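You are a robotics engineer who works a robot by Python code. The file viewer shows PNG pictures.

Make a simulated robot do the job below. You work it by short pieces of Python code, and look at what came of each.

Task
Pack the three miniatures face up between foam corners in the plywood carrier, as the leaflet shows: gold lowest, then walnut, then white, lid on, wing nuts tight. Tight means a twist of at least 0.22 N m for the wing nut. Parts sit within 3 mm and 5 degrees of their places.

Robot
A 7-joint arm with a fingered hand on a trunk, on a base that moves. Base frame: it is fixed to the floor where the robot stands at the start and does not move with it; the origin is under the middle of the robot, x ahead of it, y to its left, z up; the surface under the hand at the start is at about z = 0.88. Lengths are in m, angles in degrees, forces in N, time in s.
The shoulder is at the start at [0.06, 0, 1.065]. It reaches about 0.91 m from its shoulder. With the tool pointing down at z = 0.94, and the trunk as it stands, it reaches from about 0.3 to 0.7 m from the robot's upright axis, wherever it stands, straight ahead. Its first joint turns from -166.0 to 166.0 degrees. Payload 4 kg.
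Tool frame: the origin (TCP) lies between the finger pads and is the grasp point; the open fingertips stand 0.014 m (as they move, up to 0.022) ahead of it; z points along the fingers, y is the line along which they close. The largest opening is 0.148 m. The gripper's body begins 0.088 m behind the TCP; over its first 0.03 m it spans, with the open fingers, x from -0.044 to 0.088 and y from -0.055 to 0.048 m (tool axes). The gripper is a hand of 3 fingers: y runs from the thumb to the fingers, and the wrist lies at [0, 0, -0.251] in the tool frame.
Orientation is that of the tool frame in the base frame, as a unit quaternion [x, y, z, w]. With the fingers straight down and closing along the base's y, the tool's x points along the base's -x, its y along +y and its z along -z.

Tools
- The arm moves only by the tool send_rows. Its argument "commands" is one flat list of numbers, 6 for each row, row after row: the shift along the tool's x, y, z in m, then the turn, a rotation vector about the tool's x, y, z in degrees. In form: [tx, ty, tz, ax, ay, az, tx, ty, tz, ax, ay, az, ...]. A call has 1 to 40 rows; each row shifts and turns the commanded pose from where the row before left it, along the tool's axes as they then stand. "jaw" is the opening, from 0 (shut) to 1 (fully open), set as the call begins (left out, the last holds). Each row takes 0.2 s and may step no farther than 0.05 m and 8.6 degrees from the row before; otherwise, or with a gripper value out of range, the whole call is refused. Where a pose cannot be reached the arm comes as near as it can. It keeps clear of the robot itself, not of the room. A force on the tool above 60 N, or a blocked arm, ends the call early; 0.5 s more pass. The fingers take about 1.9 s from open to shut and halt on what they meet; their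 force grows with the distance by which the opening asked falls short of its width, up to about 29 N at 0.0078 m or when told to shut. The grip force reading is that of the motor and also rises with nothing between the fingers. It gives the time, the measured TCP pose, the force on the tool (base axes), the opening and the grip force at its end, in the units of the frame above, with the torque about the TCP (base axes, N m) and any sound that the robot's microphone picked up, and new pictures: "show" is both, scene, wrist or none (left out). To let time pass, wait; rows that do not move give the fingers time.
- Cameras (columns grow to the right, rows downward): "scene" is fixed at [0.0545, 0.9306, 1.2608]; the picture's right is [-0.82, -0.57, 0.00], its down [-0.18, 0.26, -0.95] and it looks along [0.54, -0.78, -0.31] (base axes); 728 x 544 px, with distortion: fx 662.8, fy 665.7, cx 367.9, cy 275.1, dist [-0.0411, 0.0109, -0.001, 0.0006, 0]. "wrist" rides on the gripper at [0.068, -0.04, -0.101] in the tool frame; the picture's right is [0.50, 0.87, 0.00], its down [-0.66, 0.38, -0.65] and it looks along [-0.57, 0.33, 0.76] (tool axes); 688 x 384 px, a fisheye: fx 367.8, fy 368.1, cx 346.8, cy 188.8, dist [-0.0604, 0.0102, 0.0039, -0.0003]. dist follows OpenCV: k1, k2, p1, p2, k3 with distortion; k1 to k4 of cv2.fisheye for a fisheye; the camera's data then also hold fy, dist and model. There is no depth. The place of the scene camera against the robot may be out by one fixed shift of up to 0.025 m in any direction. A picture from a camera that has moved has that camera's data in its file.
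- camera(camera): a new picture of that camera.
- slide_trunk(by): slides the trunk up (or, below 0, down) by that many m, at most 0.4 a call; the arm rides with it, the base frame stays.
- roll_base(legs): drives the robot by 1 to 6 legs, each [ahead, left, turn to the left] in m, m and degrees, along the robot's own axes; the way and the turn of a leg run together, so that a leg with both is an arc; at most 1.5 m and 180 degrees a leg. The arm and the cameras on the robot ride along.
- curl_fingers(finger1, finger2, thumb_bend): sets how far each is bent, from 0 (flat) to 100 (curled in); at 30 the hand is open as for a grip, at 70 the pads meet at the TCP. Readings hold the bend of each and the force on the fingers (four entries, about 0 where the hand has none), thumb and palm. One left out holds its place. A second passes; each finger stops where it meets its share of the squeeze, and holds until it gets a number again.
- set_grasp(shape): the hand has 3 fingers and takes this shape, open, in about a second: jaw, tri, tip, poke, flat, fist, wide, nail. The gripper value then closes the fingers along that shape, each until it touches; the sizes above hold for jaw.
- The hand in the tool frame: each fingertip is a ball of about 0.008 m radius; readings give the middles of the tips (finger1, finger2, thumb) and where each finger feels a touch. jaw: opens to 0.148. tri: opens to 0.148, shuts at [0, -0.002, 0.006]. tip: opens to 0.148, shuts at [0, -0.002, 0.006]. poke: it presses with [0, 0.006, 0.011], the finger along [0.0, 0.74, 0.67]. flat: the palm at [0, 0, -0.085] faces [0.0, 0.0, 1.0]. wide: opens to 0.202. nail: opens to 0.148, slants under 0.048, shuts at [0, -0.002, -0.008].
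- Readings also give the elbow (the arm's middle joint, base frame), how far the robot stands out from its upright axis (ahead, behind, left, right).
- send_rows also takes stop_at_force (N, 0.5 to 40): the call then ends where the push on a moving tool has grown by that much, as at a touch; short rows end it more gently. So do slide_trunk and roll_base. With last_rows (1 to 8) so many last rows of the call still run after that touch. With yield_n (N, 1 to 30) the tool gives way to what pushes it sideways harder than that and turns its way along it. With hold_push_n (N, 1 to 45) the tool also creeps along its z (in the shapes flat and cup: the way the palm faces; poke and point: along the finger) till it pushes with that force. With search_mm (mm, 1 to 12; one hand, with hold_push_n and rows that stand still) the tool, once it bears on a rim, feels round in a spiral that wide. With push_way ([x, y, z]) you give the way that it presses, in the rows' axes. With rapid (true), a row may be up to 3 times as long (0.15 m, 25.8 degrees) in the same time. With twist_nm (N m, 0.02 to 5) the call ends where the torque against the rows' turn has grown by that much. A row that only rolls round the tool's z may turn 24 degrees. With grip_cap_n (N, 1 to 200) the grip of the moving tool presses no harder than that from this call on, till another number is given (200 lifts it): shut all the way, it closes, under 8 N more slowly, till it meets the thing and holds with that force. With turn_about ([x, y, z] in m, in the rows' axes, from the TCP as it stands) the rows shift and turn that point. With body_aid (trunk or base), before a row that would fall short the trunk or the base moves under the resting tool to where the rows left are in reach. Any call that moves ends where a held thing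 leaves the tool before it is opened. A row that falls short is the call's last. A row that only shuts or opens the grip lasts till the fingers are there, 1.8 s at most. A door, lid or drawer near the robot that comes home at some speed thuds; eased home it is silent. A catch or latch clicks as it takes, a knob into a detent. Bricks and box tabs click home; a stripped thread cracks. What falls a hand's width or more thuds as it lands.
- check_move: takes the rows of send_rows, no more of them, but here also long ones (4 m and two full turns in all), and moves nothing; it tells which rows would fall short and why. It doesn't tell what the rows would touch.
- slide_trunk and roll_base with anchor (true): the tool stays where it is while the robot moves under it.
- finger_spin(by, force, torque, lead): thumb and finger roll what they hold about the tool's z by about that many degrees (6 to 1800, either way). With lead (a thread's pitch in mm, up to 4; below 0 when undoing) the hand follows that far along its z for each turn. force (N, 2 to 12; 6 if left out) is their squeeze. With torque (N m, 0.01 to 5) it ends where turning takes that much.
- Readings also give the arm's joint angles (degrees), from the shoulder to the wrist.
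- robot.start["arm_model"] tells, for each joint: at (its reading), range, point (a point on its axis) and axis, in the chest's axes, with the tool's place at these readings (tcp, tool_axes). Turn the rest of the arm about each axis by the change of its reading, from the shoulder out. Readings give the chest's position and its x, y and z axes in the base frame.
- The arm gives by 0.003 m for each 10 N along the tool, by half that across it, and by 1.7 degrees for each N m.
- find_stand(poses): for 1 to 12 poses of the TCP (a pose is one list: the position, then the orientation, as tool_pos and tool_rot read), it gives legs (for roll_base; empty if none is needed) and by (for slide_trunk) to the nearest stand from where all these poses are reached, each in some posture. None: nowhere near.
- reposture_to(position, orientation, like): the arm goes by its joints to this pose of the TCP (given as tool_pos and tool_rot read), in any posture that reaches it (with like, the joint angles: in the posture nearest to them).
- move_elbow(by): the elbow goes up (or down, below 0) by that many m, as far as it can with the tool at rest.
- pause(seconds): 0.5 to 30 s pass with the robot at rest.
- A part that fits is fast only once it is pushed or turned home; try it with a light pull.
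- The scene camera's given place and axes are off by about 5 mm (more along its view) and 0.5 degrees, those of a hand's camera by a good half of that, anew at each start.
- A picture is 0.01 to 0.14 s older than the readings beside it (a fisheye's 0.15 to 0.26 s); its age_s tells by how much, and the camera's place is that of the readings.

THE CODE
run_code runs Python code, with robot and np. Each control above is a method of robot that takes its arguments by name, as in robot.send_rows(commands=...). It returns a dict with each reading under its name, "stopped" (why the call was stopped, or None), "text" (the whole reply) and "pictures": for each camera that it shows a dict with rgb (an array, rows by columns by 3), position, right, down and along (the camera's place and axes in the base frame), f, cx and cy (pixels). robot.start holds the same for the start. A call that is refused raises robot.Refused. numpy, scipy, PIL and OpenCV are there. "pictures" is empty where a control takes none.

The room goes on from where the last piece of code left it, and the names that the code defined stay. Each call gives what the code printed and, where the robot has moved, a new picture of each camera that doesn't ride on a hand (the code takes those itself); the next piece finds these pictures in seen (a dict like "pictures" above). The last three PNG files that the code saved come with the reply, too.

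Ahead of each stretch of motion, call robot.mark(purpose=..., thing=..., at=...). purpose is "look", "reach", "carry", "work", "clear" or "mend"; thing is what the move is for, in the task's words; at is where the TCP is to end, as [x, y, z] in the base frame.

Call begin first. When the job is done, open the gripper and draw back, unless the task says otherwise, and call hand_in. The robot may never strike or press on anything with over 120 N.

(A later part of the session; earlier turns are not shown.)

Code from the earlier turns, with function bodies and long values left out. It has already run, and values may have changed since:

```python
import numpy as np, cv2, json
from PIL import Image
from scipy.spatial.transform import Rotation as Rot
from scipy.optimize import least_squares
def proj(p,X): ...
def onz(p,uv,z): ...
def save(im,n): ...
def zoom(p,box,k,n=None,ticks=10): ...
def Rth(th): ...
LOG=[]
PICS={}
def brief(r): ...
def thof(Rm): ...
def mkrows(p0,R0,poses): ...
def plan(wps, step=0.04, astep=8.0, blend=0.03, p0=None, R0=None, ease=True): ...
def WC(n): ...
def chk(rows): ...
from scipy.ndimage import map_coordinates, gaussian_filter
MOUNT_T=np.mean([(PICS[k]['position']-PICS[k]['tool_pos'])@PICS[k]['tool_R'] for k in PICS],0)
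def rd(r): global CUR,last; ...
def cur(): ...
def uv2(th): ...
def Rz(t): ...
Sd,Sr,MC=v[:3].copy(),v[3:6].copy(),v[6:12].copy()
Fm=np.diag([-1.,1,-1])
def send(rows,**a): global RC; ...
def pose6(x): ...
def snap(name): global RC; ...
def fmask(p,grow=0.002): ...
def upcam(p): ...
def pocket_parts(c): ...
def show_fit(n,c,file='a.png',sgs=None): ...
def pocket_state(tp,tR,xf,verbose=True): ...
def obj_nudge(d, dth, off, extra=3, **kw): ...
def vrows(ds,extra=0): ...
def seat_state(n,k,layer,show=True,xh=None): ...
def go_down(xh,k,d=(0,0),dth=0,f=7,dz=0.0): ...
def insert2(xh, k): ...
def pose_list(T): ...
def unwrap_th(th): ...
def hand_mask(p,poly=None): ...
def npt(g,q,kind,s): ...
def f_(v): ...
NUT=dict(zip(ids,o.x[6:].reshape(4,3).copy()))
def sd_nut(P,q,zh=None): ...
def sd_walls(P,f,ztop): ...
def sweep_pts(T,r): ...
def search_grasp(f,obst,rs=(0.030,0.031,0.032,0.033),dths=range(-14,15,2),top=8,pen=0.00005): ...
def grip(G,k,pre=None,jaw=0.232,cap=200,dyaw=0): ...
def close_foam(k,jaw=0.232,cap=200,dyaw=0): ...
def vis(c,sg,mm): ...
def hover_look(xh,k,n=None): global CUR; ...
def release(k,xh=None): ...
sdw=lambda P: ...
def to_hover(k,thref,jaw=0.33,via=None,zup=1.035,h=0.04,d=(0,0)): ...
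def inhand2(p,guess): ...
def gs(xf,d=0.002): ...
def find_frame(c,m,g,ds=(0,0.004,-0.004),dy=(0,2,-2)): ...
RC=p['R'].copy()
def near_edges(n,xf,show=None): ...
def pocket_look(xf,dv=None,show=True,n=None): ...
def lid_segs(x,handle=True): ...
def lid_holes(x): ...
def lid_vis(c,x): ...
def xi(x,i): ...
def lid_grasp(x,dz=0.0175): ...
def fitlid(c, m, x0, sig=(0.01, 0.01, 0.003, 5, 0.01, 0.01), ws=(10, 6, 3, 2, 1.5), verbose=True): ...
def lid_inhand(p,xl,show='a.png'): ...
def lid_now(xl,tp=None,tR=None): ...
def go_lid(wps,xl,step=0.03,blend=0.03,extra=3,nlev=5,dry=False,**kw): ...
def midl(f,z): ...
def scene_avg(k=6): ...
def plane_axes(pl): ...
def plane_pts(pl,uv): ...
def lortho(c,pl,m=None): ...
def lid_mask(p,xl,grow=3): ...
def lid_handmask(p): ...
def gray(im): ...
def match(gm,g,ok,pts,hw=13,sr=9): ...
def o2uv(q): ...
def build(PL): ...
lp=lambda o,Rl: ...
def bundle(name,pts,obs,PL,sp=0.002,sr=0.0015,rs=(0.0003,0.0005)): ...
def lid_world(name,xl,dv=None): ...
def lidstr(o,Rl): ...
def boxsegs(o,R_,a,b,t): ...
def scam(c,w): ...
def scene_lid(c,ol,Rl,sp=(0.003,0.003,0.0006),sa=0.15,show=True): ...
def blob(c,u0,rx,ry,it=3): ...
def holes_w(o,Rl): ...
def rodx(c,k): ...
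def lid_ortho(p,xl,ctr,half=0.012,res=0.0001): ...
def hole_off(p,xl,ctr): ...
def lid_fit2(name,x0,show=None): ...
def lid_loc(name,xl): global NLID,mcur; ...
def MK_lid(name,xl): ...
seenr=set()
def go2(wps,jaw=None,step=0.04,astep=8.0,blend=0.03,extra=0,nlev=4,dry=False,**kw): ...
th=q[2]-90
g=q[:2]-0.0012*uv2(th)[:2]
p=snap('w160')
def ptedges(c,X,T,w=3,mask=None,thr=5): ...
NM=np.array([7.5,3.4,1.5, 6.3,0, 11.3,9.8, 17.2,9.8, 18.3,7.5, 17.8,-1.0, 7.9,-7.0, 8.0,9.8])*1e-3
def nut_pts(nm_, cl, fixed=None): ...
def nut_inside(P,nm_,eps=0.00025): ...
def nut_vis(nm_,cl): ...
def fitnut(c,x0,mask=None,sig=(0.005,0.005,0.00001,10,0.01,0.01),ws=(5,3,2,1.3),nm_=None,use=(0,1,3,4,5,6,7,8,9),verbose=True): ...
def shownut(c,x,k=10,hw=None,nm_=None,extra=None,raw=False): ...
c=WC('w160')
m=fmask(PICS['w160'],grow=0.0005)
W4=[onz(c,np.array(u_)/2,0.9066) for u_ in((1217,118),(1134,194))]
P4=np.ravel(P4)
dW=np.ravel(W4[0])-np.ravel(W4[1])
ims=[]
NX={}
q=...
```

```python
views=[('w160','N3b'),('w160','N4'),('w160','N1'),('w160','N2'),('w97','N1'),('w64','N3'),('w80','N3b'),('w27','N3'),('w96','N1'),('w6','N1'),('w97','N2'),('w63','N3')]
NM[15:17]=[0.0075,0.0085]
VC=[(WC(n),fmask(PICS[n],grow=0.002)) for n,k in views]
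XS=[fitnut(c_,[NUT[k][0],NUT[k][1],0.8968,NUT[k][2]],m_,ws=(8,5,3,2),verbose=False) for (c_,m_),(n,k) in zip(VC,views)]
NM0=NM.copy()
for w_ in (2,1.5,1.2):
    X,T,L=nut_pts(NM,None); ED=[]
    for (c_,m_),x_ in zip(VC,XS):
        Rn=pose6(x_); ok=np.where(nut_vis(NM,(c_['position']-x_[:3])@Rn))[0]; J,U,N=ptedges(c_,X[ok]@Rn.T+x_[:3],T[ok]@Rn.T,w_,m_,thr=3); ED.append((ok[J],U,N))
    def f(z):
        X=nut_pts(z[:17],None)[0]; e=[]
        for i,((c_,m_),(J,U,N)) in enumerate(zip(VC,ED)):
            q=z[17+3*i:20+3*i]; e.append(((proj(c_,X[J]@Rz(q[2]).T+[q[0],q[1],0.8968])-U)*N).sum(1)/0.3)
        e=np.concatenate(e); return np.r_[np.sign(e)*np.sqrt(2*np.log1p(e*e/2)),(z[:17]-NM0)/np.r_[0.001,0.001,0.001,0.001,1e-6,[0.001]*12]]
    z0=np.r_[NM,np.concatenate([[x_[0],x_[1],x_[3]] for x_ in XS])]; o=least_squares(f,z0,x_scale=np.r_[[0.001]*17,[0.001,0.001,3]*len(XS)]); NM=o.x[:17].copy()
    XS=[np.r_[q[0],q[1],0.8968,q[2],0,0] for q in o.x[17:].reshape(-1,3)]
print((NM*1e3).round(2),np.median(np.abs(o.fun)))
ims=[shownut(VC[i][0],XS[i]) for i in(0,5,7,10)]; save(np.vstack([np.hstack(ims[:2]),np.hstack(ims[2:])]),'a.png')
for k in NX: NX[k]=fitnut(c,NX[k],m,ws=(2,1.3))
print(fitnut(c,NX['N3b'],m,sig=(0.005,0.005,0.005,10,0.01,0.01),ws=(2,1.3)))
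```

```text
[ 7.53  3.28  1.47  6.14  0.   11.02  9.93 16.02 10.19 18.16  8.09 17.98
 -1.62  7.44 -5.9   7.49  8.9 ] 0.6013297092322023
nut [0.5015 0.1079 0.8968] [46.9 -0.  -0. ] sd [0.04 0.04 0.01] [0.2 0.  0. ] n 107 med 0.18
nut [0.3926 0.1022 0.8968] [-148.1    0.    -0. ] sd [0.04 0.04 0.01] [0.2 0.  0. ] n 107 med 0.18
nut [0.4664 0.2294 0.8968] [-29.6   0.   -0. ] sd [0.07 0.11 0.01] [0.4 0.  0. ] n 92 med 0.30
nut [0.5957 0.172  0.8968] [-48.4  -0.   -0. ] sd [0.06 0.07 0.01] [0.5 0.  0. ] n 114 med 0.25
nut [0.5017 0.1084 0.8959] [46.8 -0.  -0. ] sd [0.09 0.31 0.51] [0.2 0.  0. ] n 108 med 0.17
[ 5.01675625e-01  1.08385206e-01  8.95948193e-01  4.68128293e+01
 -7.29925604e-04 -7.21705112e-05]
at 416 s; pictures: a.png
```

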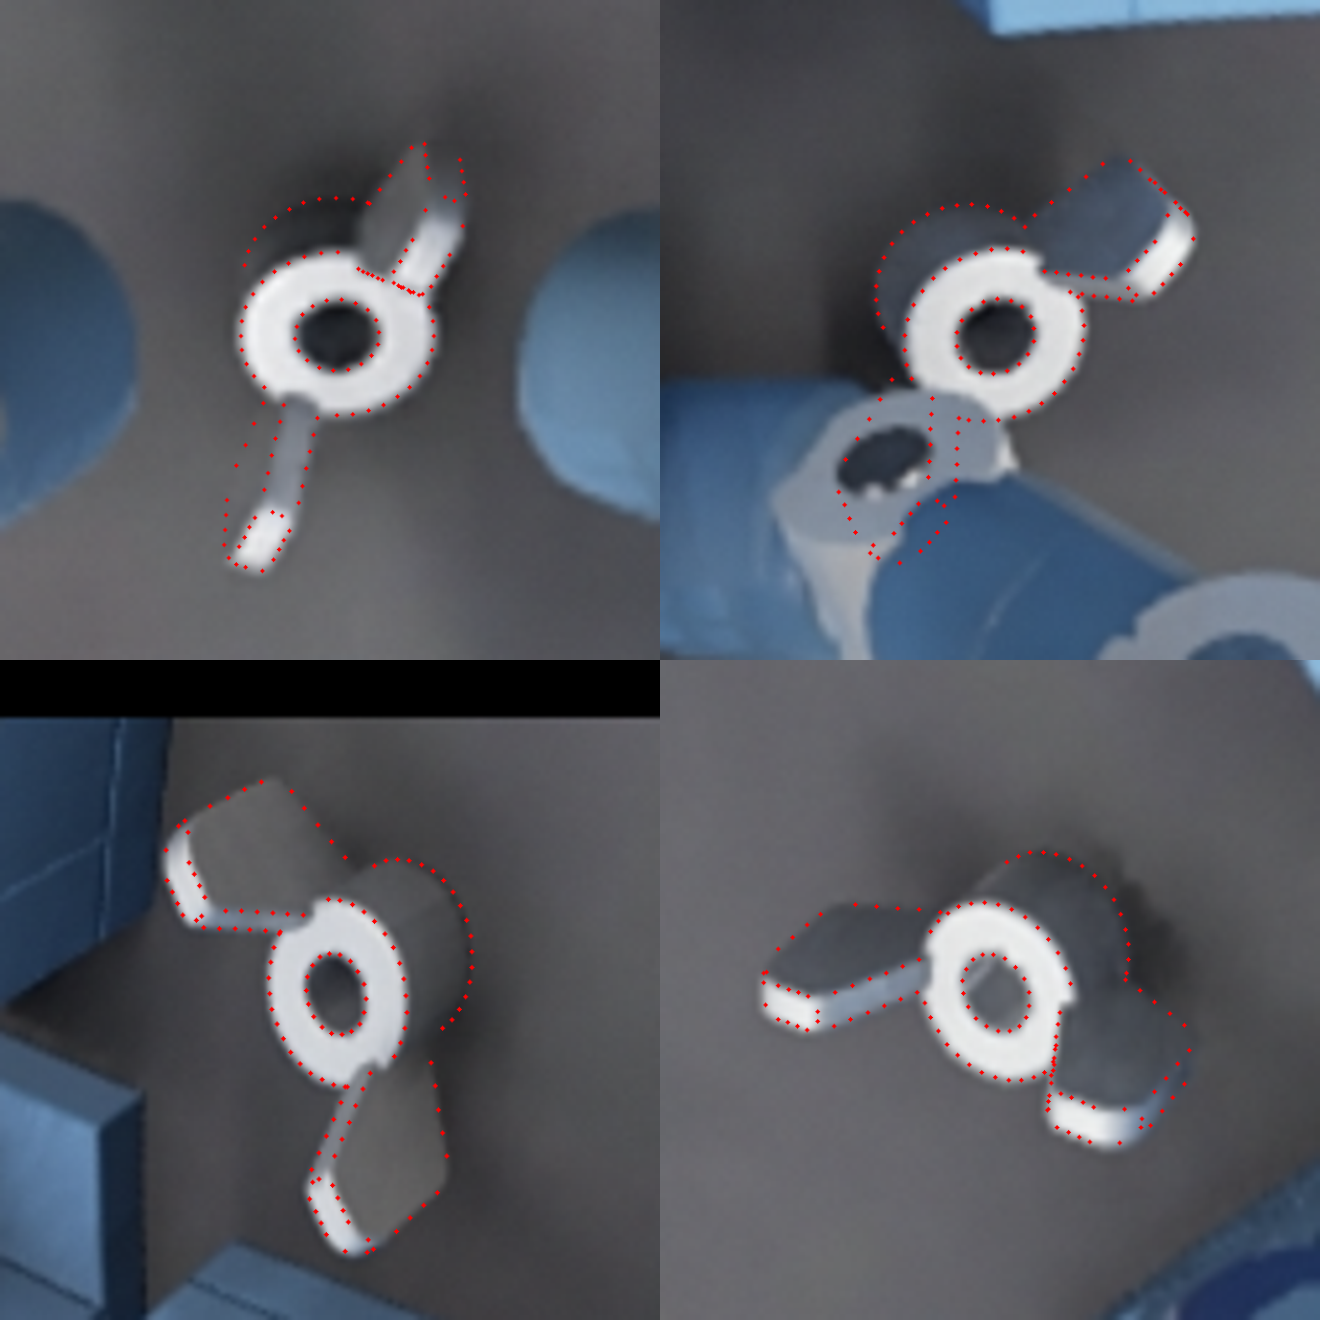

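```python
def nut_tool(name,x0,sig=(0.003,0.003,0.002,8,3,3),ws=(5,3,2,1.3),verbose=True):
    # nut in the upright tool frame (x=-tool x, y=tool y, z up)
    p=PICS[name]; return fitnut(upcam(p),x0,fmask(p,grow=-0.0005),sig=sig,ws=ws,verbose=verbose)
def w2t(p,X): return Fm@p['R'].T@(np.array(X)-p['p'])
print(Fm)
q=NX['N3b']; th=q[3]-90; g=np.array([0.5016,0.1081])-0.0017*uv2(th)[:2]
r=go2([(g[0],g[1],0.920,th),(g[0],g[1],0.9045,th)],step=0.012,blend=0.008,extra=2)
p=snap('w161'); xn=nut_tool('w161',np.r_[w2t(p,[0.5016,0.1081,0.8965]),0,0,0],sig=(0.003,0.003,0.001,8,0.3,0.3))
save(shownut(upcam(p),xn,hw=100),'a.png'); print(last['fingertips'])
```

```text
[[-1.  0.  0.]
 [ 0.  1.  0.]
 [ 0.  0. -1.]]
t 417.6 stop None pos [0.5017, 0.1102, 0.908] th -43.33 z [ 0.001   0.0026 -1.    ] F [0.0, -0.6, -0.2] T [-0.01, -0.01, 0.0] gap 0.032 gf 0.1
nut [-0.0027 -0.0017 -0.0112] [ 0.1 -0.1  0.1] sd [0.23 0.14 0.37] [0.2 0.2 0.2] n 104 med 0.17
[[0.02, 0.0117, 0.0048], [-0.0202, 0.012, 0.0054], [0.0003, -0.024, 0.0068]]
at 418 s; pictures: scene, a.png
```

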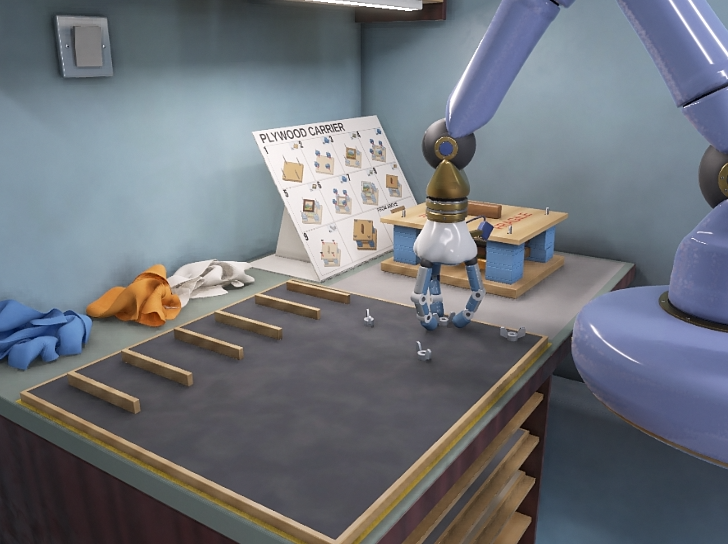

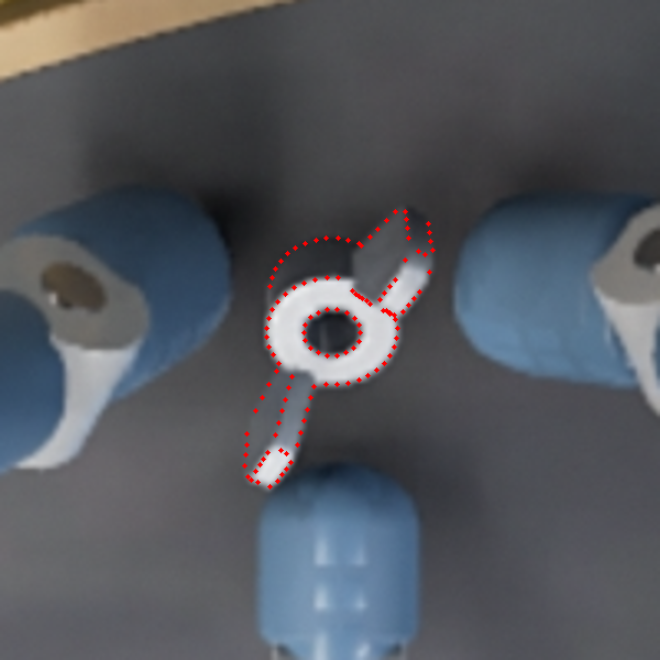

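```python
r=send([0.0022,0,0.0035,0,0,0]+[0]*6*4,hold_push_n=3); brief(r); print(r['text'])
p=snap('w162'); xn=nut_tool('w162',np.r_[xn[:3]+[0.0022,0,0.0055],0,0,0],sig=(0.003,0.003,0.002,8,0.3,0.3))
save(shownut(upcam(p),xn,hw=100),'a.png')
```

```text
t 419.1 stop None pos [0.5002, 0.109, 0.9077] th -43.48 z [ 0.0029  0.0034 -1.    ] F [0.9, 2.2, 4.5] T [0.09, -0.04, 0.0] gap 0.0306 gf 0.0
time_s: 419.1
tool_pos: [0.5002, 0.109, 0.9077]
tool_rot: [-0.395, 0.919, 0.001, 0.002]
ft_force: [0.9, 2.2, 4.5]
mean force: [1.74, 0.96, 5.8]
wrist_torque: [0.09, -0.04, 0.0]
finger_gap: 0.0306
gripper_force: 0.0
shape: jaw
bend: [62.0, 61.0, 62.0]
finger forces: [1.4, 2.7, 0.1, 0.0, 0.2, 0.0]
fingertips: [[0.0194, 0.0111, 0.006], [-0.0219, 0.011, 0.0059], [0.0003, -0.024, 0.0068]]
touch: [[0.0189, 0.0087, 0.0152], [-0.0189, 0.0132, 0.0154], -]
joint angles: [5.7, 28.9, 15.6, 124.9, -15.6, 27.9, -114.8]
elbow: [0.3275, 0.0489, 1.4262]
joints allow a turn about the tool's z of: [360.0, -100.0]
trunk travel left (down, up): [-0.584, 0.006]
robot x, y, heading: [0.0698, 0.0574, -0.3]
stands out: [0.482, 0.324, 0.329, 0.318]
chest position: [0.0728, 0.0579, 1.1496]
chest axes: [[1.0, -0.0018, 0.0], [0.0018, 1.0, -0.0001], [0.0, 0.0001, 1.0]]
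nut [ 0.0007  0.0004 -0.0074] [ 3.3 -0.1  0. ] sd [0.62 0.38 1.  ] [0.3 0.3 0.3] n 37 med 0.41
at 419 s; pictures: scene, a.png
```

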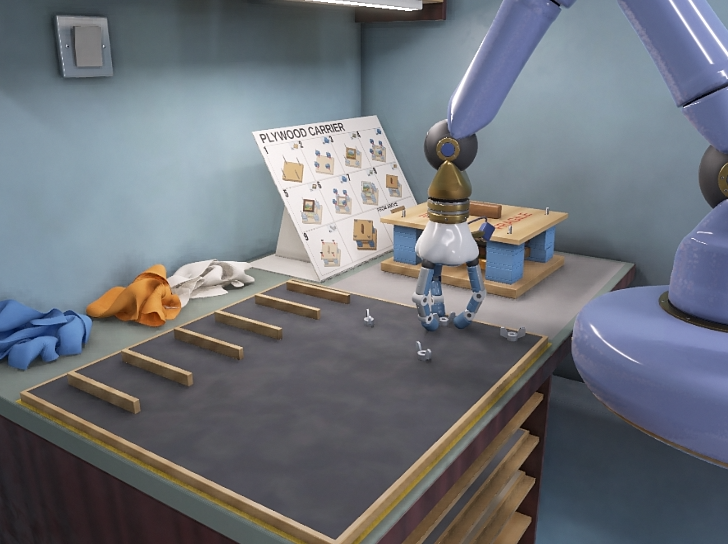

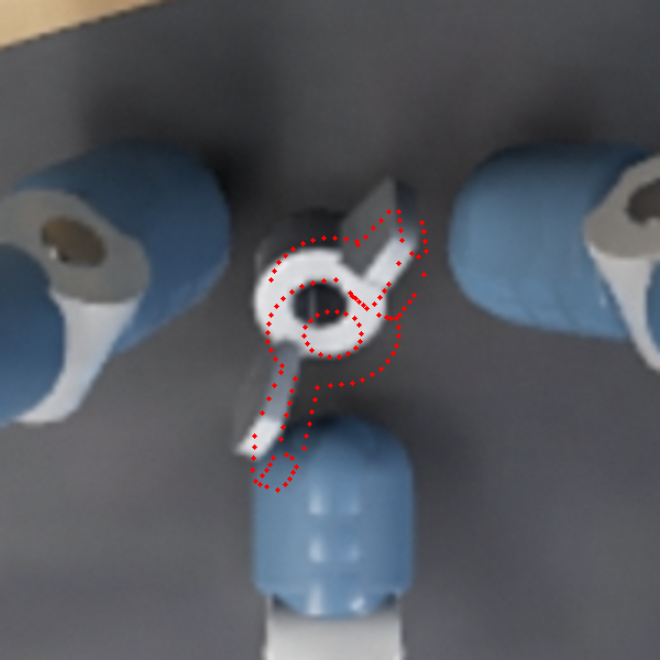

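```python
p=PICS['w162']; xn=nut_tool('w162',np.r_[-0.0007,-0.0017,-0.0100,0,0,0],sig=(0.003,0.003,0.003,8,0.3,0.3))
print(MC,MOUNT_T)
cu=upcam(p); ex=[]
for t in np.array(last['fingertips']):
    X=Fm@t; d=X-cu['position']; d/=np.linalg.norm(d); u=np.cross(d,[0,0,1.]); u/=np.linalg.norm(u); w_=np.cross(d,u); an=np.linspace(0,2*np.pi,40)[:,None]; ex.append(X+0.008*(np.cos(an)*u+np.sin(an)*w_))
save(shownut(cu,xn,hw=100,extra=np.concatenate(ex)),'a.png')
Sv=scene_avg(8); im=zoom(Sv,(405,285,485,345),14); ex=[]
for t in np.array(last['fingertips']):
    X=p['p']+p['R']@t; d=X-Sv['position']; d/=np.linalg.norm(d); u=np.cross(d,[0,0,1.]); u/=np.linalg.norm(u); w_=np.cross(d,u); an=np.linspace(0,2*np.pi,40)[:,None]; ex.append(X+0.008*(np.cos(an)*u+np.sin(an)*w_))
for q in proj(Sv,np.concatenate(ex)): cv2.circle(im,(int((q[0]-405+0.5)*14),int((q[1]-285+0.5)*14)),2,(0,255,0),-1)
X,T,L=nut_pts(NM,None); xw=NX['N3b']; ok=nut_vis(NM,(Sv['position']-xw[:3])@pose6(xw))
for q in proj(Sv,X[ok]@pose6(xw).T+xw[:3]): cv2.circle(im,(int((q[0]-405+0.5)*14),int((q[1]-285+0.5)*14)),2,(255,0,0),-1)
save(im,'b.png')
```

```text
nut [-0.0009 -0.0023 -0.0095] [ 0.2 -0.1  0.1] sd [0.26 0.15 0.42] [0.2 0.2 0.2] n 99 med 0.11
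[-0.00248269 -0.00214531 -0.00323841 -0.0031756   0.00027539  0.00581299] [ 0.06883756 -0.03877047 -0.10290165]
at 419 s; pictures: a.png, b.png
```

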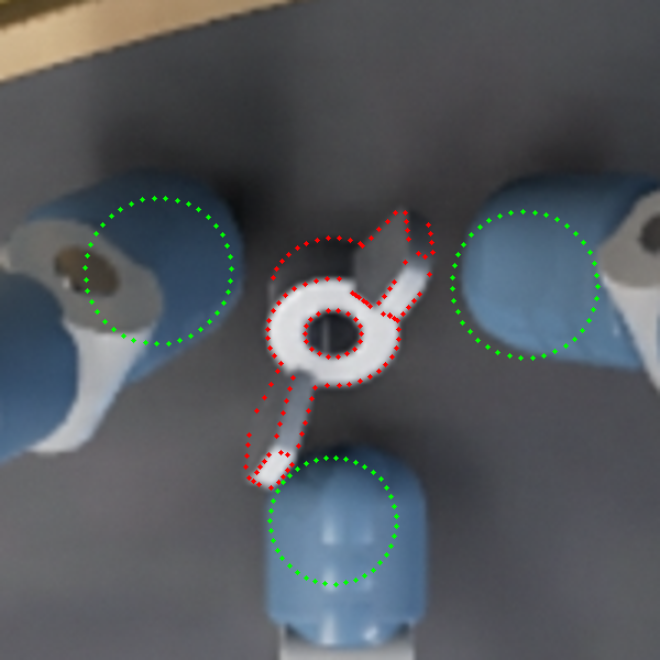

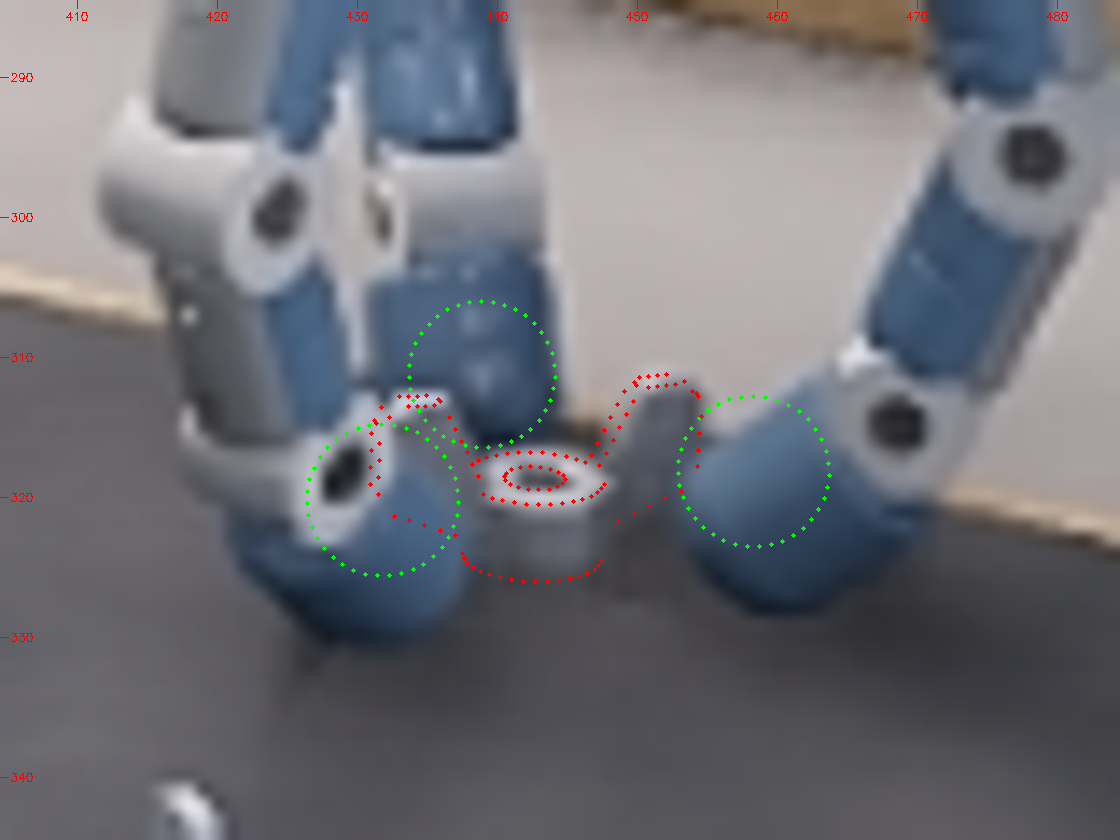

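```python
robot.mark(purpose='reach',thing='wing nut',at=[0.5002,0.109,0.9077])
r=send([0]*6*2,jaw=0.0,grip_cap_n=6,hold_push_n=2); brief(r); print(r['text'])
p=snap('w163'); xn=nut_tool('w163',xn,sig=(0.003,0.003,0.002,8,5,5))
a=shownut(upcam(p),xn,hw=80); b=shownut(upcam(p),xn,hw=80,raw=True); save(np.hstack([a,b]),'a.png')
Sv=scene_avg(8); zoom(Sv,(405,285,485,345),14,'b.png');
```

```text
t 420.0 stop None pos [0.498, 0.1073, 0.9075] th -43.33 z [-8.0e-04  1.8e-03 -1.0e+00] F [-2.8, -0.7, 4.9] T [-0.04, 0.12, -0.01] gap 0.0099 gf 0.1
time_s: 420.0
tool_pos: [0.498, 0.1073, 0.9075]
tool_rot: [-0.396, 0.918, 0.001, 0.0]
ft_force: [-2.8, -0.7, 4.9]
mean force: [-0.17, 0.57, 3.91]
wrist_torque: [-0.04, 0.12, -0.01]
finger_gap: 0.0099
gripper_force: 0.1
shape: jaw
bend: [65.0, 66.0, 68.0]
finger forces: [6.3, 0.8, 0.0, 0.0, 1.9, 0.1]
fingertips: [[0.0131, 0.0071, 0.0071], [-0.0132, 0.0082, 0.0056], [-0.0001, -0.0141, 0.0073]]
touch: [[0.0123, 0.0051, 0.015], [-0.0128, 0.0001, 0.0065], [0.0014, -0.0085, 0.0068]]
joint angles: [5.6, 28.8, 15.6, 124.8, -15.6, 28.3, -114.8]
elbow: [0.3246, 0.0454, 1.4248]
joints allow a turn about the tool's z of: [360.0, -100.0]
trunk travel left (down, up): [-0.584, 0.006]
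robot x, y, heading: [0.0697, 0.0574, -0.3]
stands out: [0.482, 0.324, 0.329, 0.318]
chest position: [0.0719, 0.0574, 1.1485]
chest axes: [[1.0, -0.0019, 0.0004], [0.0019, 1.0, 0.0], [-0.0004, 0.0, 1.0]]
nut [-0.0013  0.0001 -0.0092] [-1.3 -1.3 -0.2] sd [0.55 0.32 0.88] [0.4 0.8 1.1] n 51 med 0.18
at 420 s; pictures: scene, a.png, b.png
```

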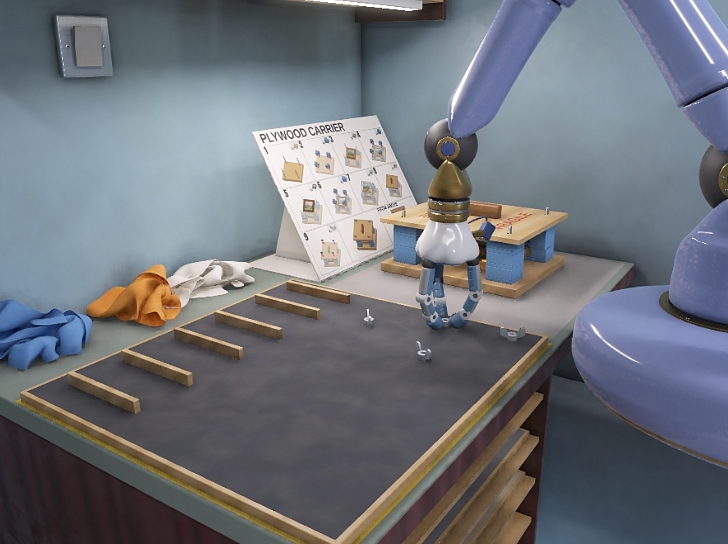

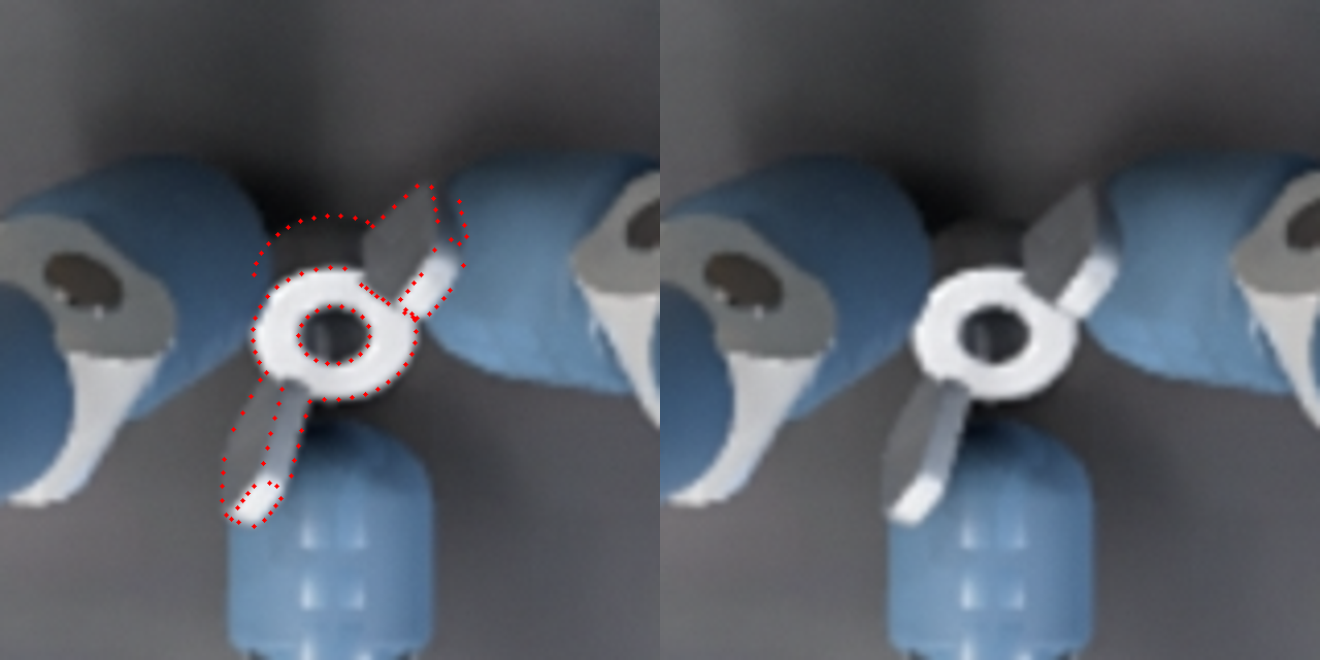

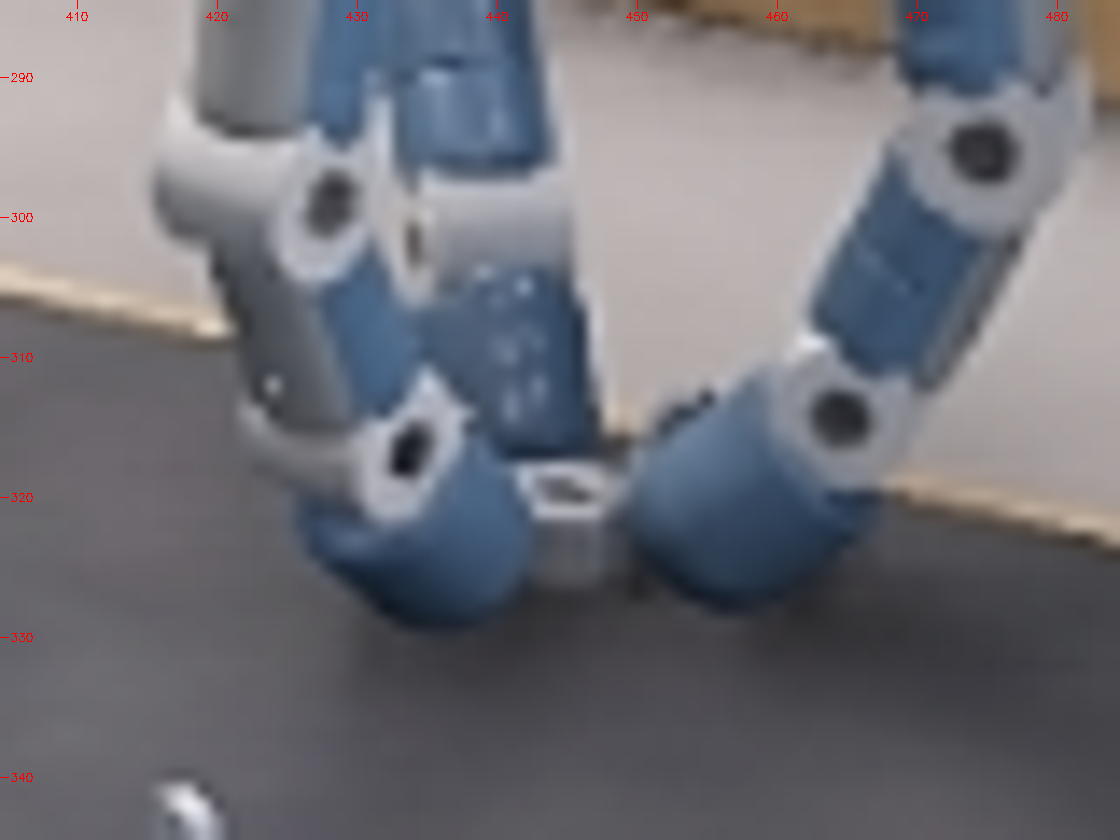

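```python
r0=robot.camera(camera='wrist'); print({k:r0.get(k) for k in('time_s','gripper_force','finger forces','fingertips','touch','finger_gap')})
p=snap('w164'); xn0=nut_tool('w164',xn,sig=(0.003,0.003,0.001,8,5,5)); a=shownut(upcam(p),xn0,hw=80)
robot.mark(purpose='carry',thing='wing nut',at=[0.4966,-0.116,1.001])
r=send(vrows([(0,0,0.005),(0,0,0.008),(0,0,0.008)],extra=0)); brief(r); print({k:r.get(k) for k in('finger forces','fingertips','touch')})
p=snap('w165'); xn=nut_tool('w165',xn0,sig=(0.003,0.003,0.002,8,8,8))
b=shownut(upcam(p),xn,hw=80); save(np.hstack([a,b]),'a.png')
Sv=scene_avg(8); zoom(Sv,(405,275,485,335),14,'b.png');
```

```text
{'time_s': None, 'gripper_force': None, 'finger forces': None, 'fingertips': None, 'touch': None, 'finger_gap': None}
nut [-0.0014  0.0001 -0.0091] [-1.3 -1.2 -0.3] sd [0.45 0.27 0.72] [0.4 0.8 1.1] n 51 med 0.15
t 421.1 stop None pos [0.4983, 0.1094, 0.9278] th -43.33 z [ 0.001   0.0026 -1.    ] F [-0.1, -0.3, 0.2] T [0.03, -0.01, -0.01] gap 0.0098 gf 2.8
{'finger forces': [1.4, 0.0, 0.0, 0.0, 0.8, 0.0], 'fingertips': [[0.0058, 0.0036, 0.0037], [-0.0078, 0.0053, 0.004], [-0.0001, -0.0116, 0.0051]], 'touch': [[0.0019, 0.0001, 0.0046], None, [0.0039, -0.0062, 0.0045]]}
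nut [-0.0003 -0.0004 -0.0089] [ 1.7 -3.1 -0.3] sd [1.27 0.59 1.83] [1.3 4.1 6.9] n 6 med 0.02
at 421 s; pictures: scene, a.png, b.png
```

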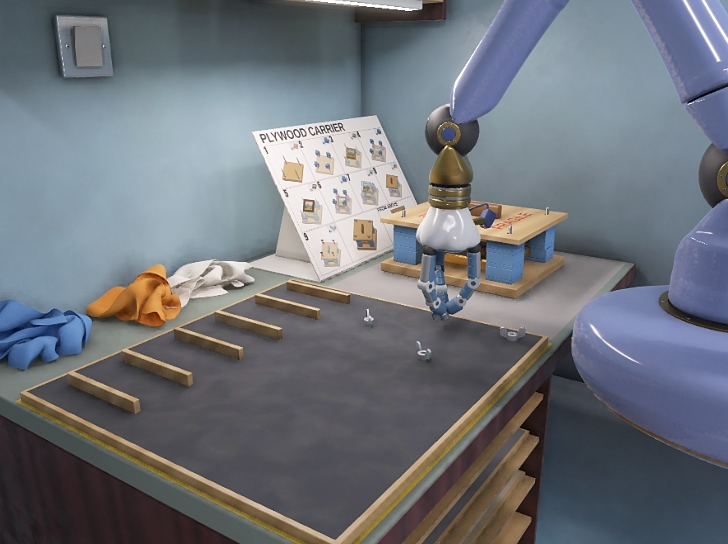

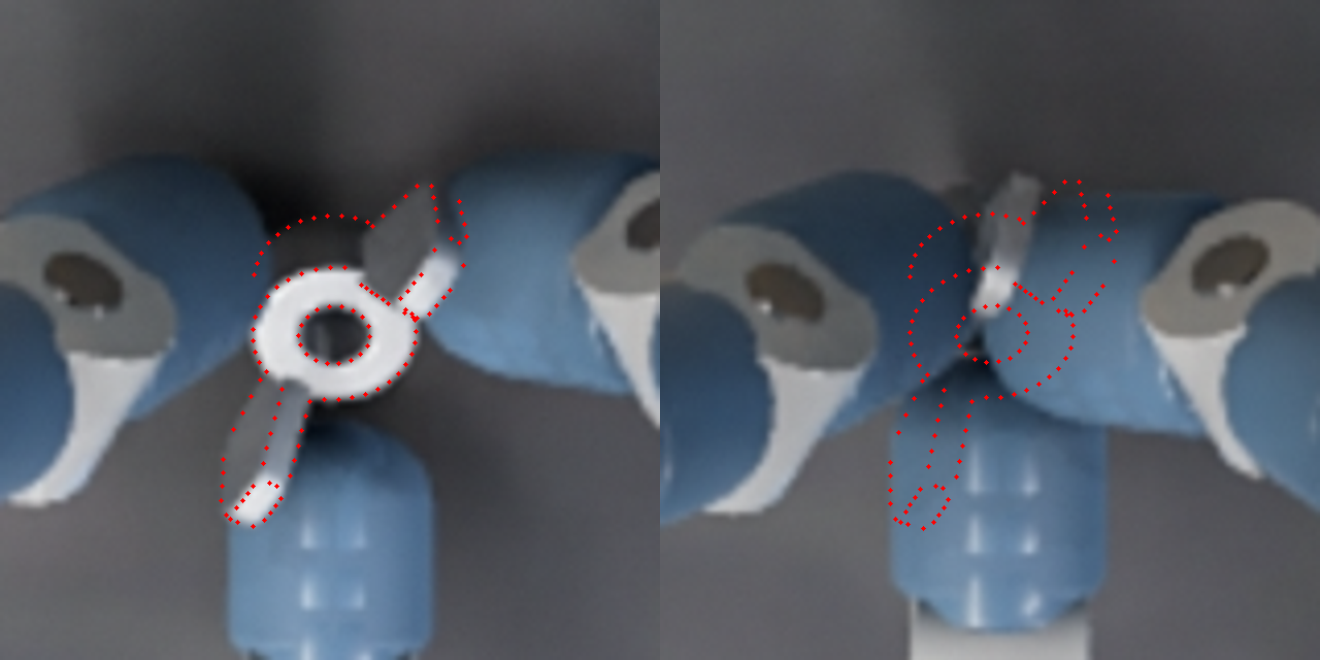

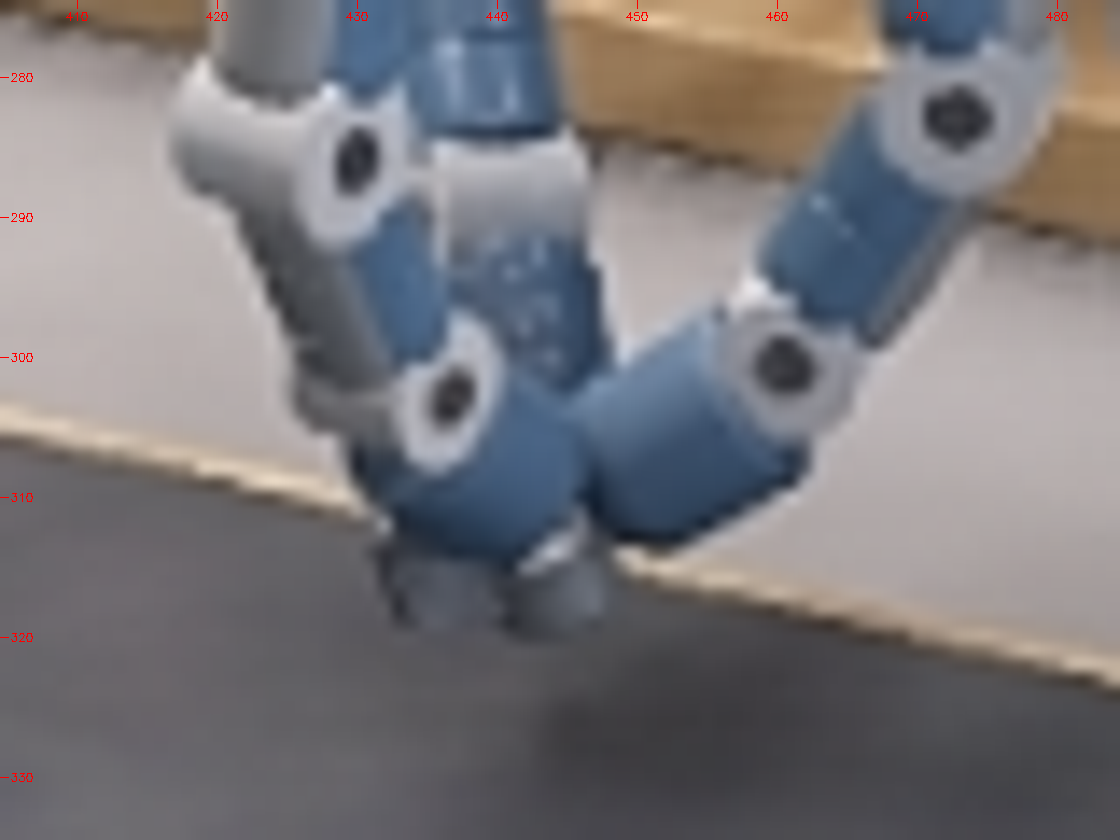

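```python
robot.mark(purpose='mend',thing='wing nut',at=[0.498,0.109,0.917])
r=send(vrows([(0,0,-0.005),(0,0,-0.004),(0,0,-0.002)],extra=1),stop_at_force=3); brief(r); print({k:r.get(k) for k in('finger forces','fingertips','touch')})
p=snap('w166'); zoom(p,(270,70,440,240),5,'a.png')
Sv=scene_avg(8); zoom(Sv,(405,280,485,340),14,'b.png');
```

```text
t 422.1 stop None pos [0.4977, 0.1073, 0.9189] th -43.23 z [-8.0e-04  1.8e-03 -1.0e+00] F [0.3, 0.3, 0.1] T [0.02, 0.0, -0.03] gap 0.0092 gf 2.6
{'finger forces': [1.8, 0.0, 0.0, 0.0, 0.9, 0.0], 'fingertips': [[0.0064, 0.0041, 0.005], [-0.0078, 0.0044, 0.0043], [0.0001, -0.011, 0.0048]], 'touch': [[0.0019, -0.0003, 0.0052], None, [0.0037, -0.0061, 0.0044]]}
at 422 s; pictures: scene, a.png, b.png
```

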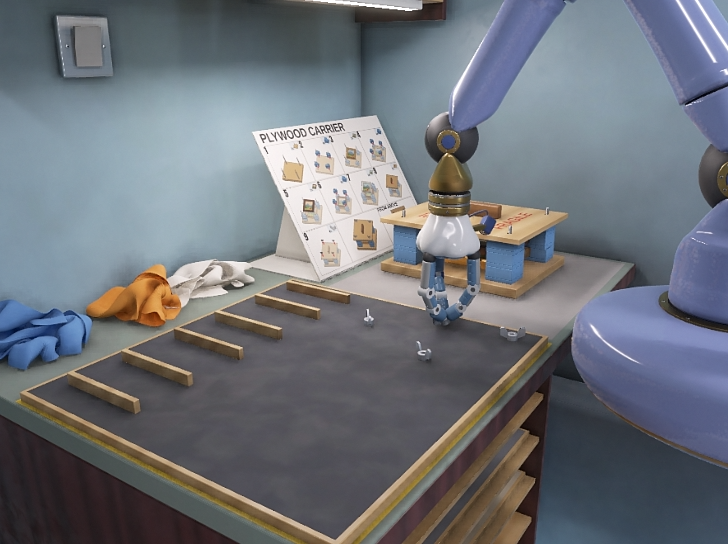

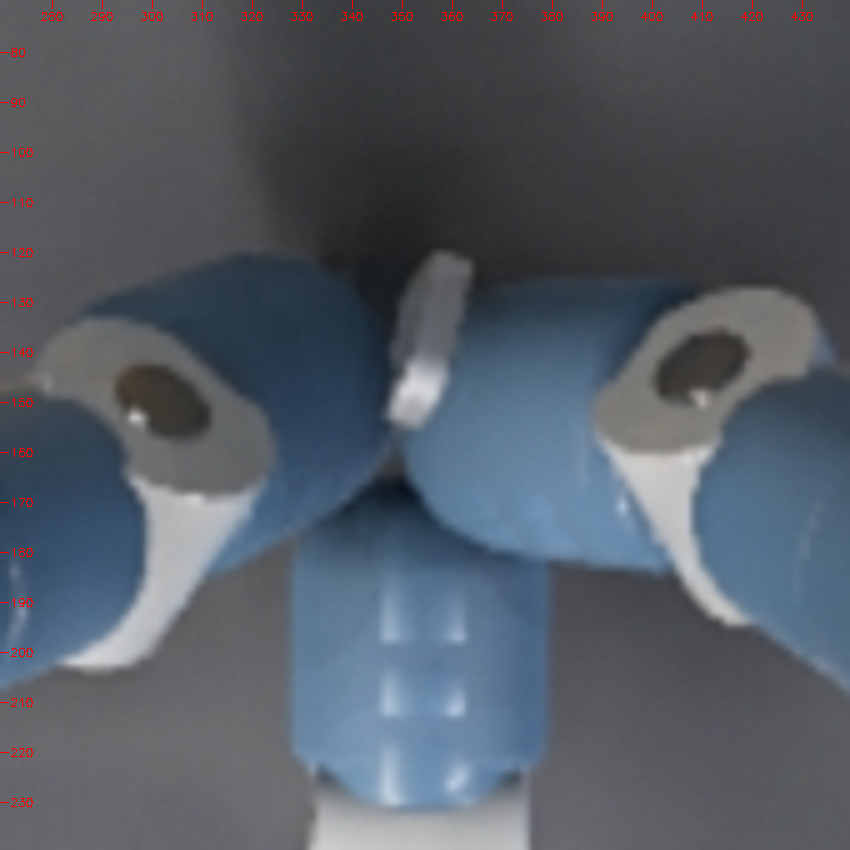

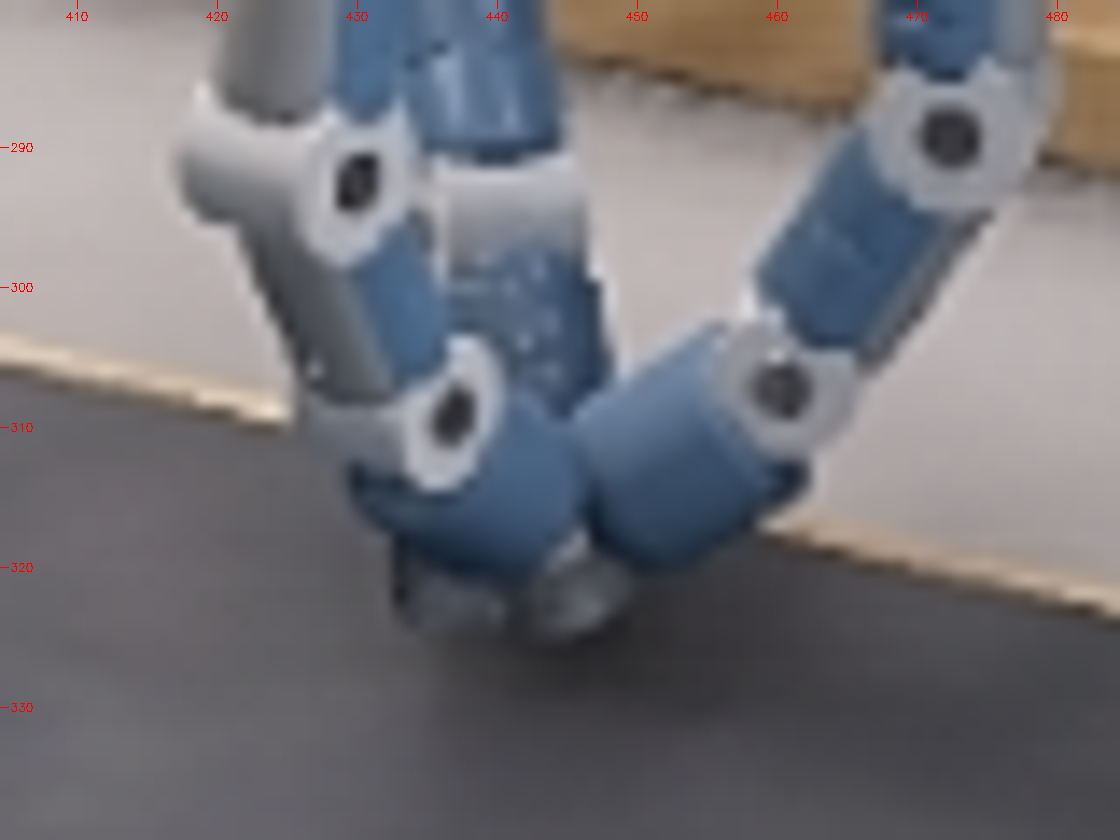

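```python
r=send(vrows([(0,0,-0.001),(0,0,0.005),(0,0,0.006)],extra=1),jaw=0.21); brief(r); print({k:r.get(k) for k in('finger forces','fingertips','touch')})
p=snap('w167'); zoom(p,(270,60,440,230),5,'a.png')
Sv=scene_avg(8); zoom(Sv,(405,280,485,340),14,'b.png');
```

```text
t 423.3 stop None pos [0.4997, 0.1075, 0.9264] th -43.33 z [ 0.001   0.0026 -1.    ] F [-0.4, 0.1, 0.3] T [0.02, 0.0, 0.04] gap 0.0295 gf 0.1
{'finger forces': [0.0, 0.0, 0.1, 0.0, 0.0, 0.0], 'fingertips': [[0.0184, 0.0109, 0.0055], [-0.0192, 0.0113, 0.0059], [0.0004, -0.0226, 0.0063]], 'touch': None}
at 423 s; pictures: scene, a.png, b.png
```

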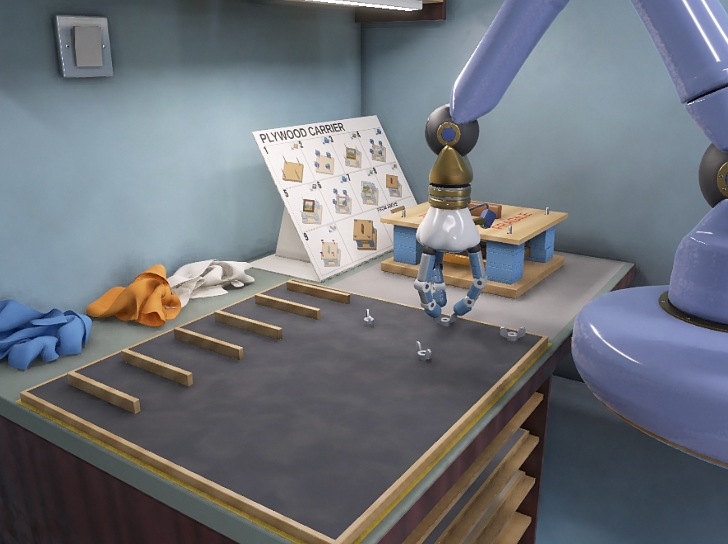

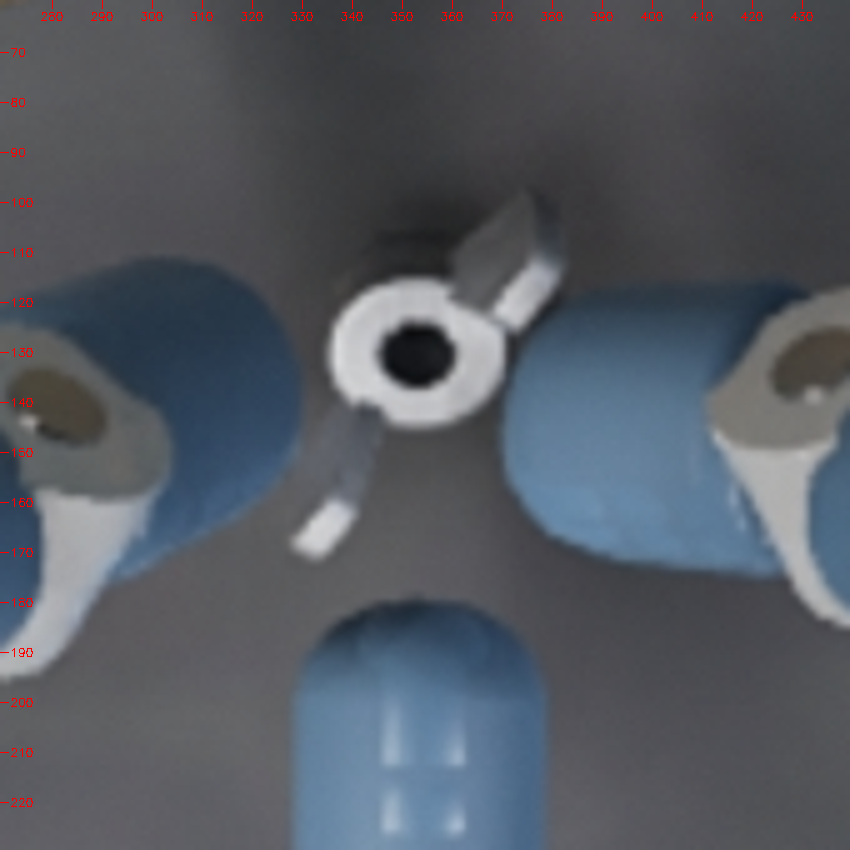

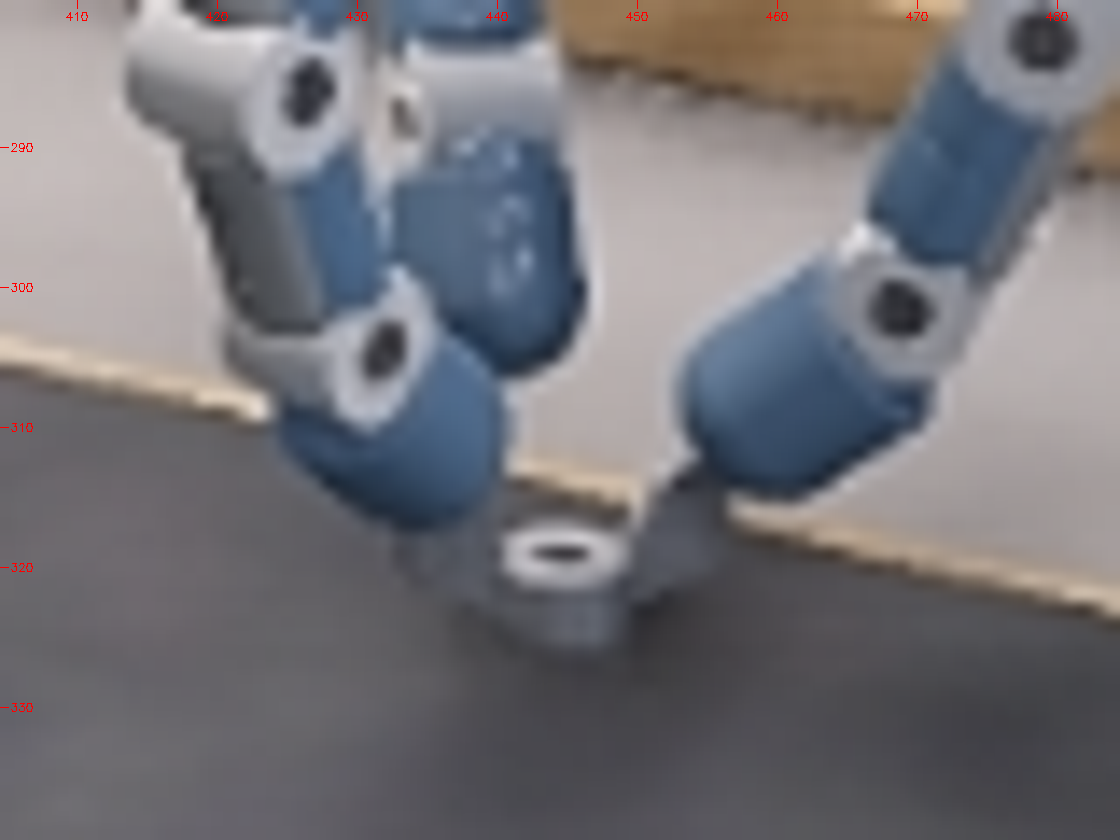

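```python
p=PICS['w167']; c=WC('w167'); P=np.ravel(onz(c,np.array([353,130.]),0.8965))
xw=fitnut(c,[P[0],P[1],0.8963,41],fmask(p,grow=-0.0005),sig=(0.005,0.005,0.001,10,0.01,0.01)); print(w2t(p,xw[:3]))
th=xw[3]-90; g=xw[:2]-0.0012*uv2(th)[:2]; print(g,th)
robot.mark(purpose='mend',thing='wing nut',at=[g[0],g[1],0.907])
r=go2([(g[0],g[1],0.921,th),(g[0],g[1],0.9085,th)],step=0.008,blend=0.004,extra=1)
p=snap('w168'); xn=nut_tool('w168',np.r_[w2t(p,xw[:3]),0,0,0],sig=(0.003,0.003,0.001,8,0.3,0.3))
save(shownut(upcam(p),xn,hw=100),'a.png'); print(last['fingertips'],last['finger forces'])
```

```text
nut [0.4988 0.1079 0.8953] [42. -0.  0.] sd [0.06 0.26 0.43] [0.2 0.  0. ] n 99 med 0.17
[-0.00023039  0.00072026 -0.03110936]
[0.49795043 0.10881566] -47.97063171226746
t 424.3 stop None pos [0.4975, 0.1103, 0.9075] th -48.06 z [-0.0033  0.003  -1.    ] F [0.0, 0.2, 0.3] T [-0.02, 0.0, 0.02] gap 0.0305 gf 0.1
nut [-0.0023 -0.0015 -0.0132] [ 0.3 -0.1  0.1] sd [0.23 0.14 0.37] [0.2 0.2 0.2] n 104 med 0.13
[[0.0199, 0.0115, 0.0063], [-0.0206, 0.0117, 0.0058], [0.0004, -0.0226, 0.0063]] [0.0, 0.0, 0.0, 0.0, 0.0, 0.1]
at 424 s; pictures: scene, a.png
```

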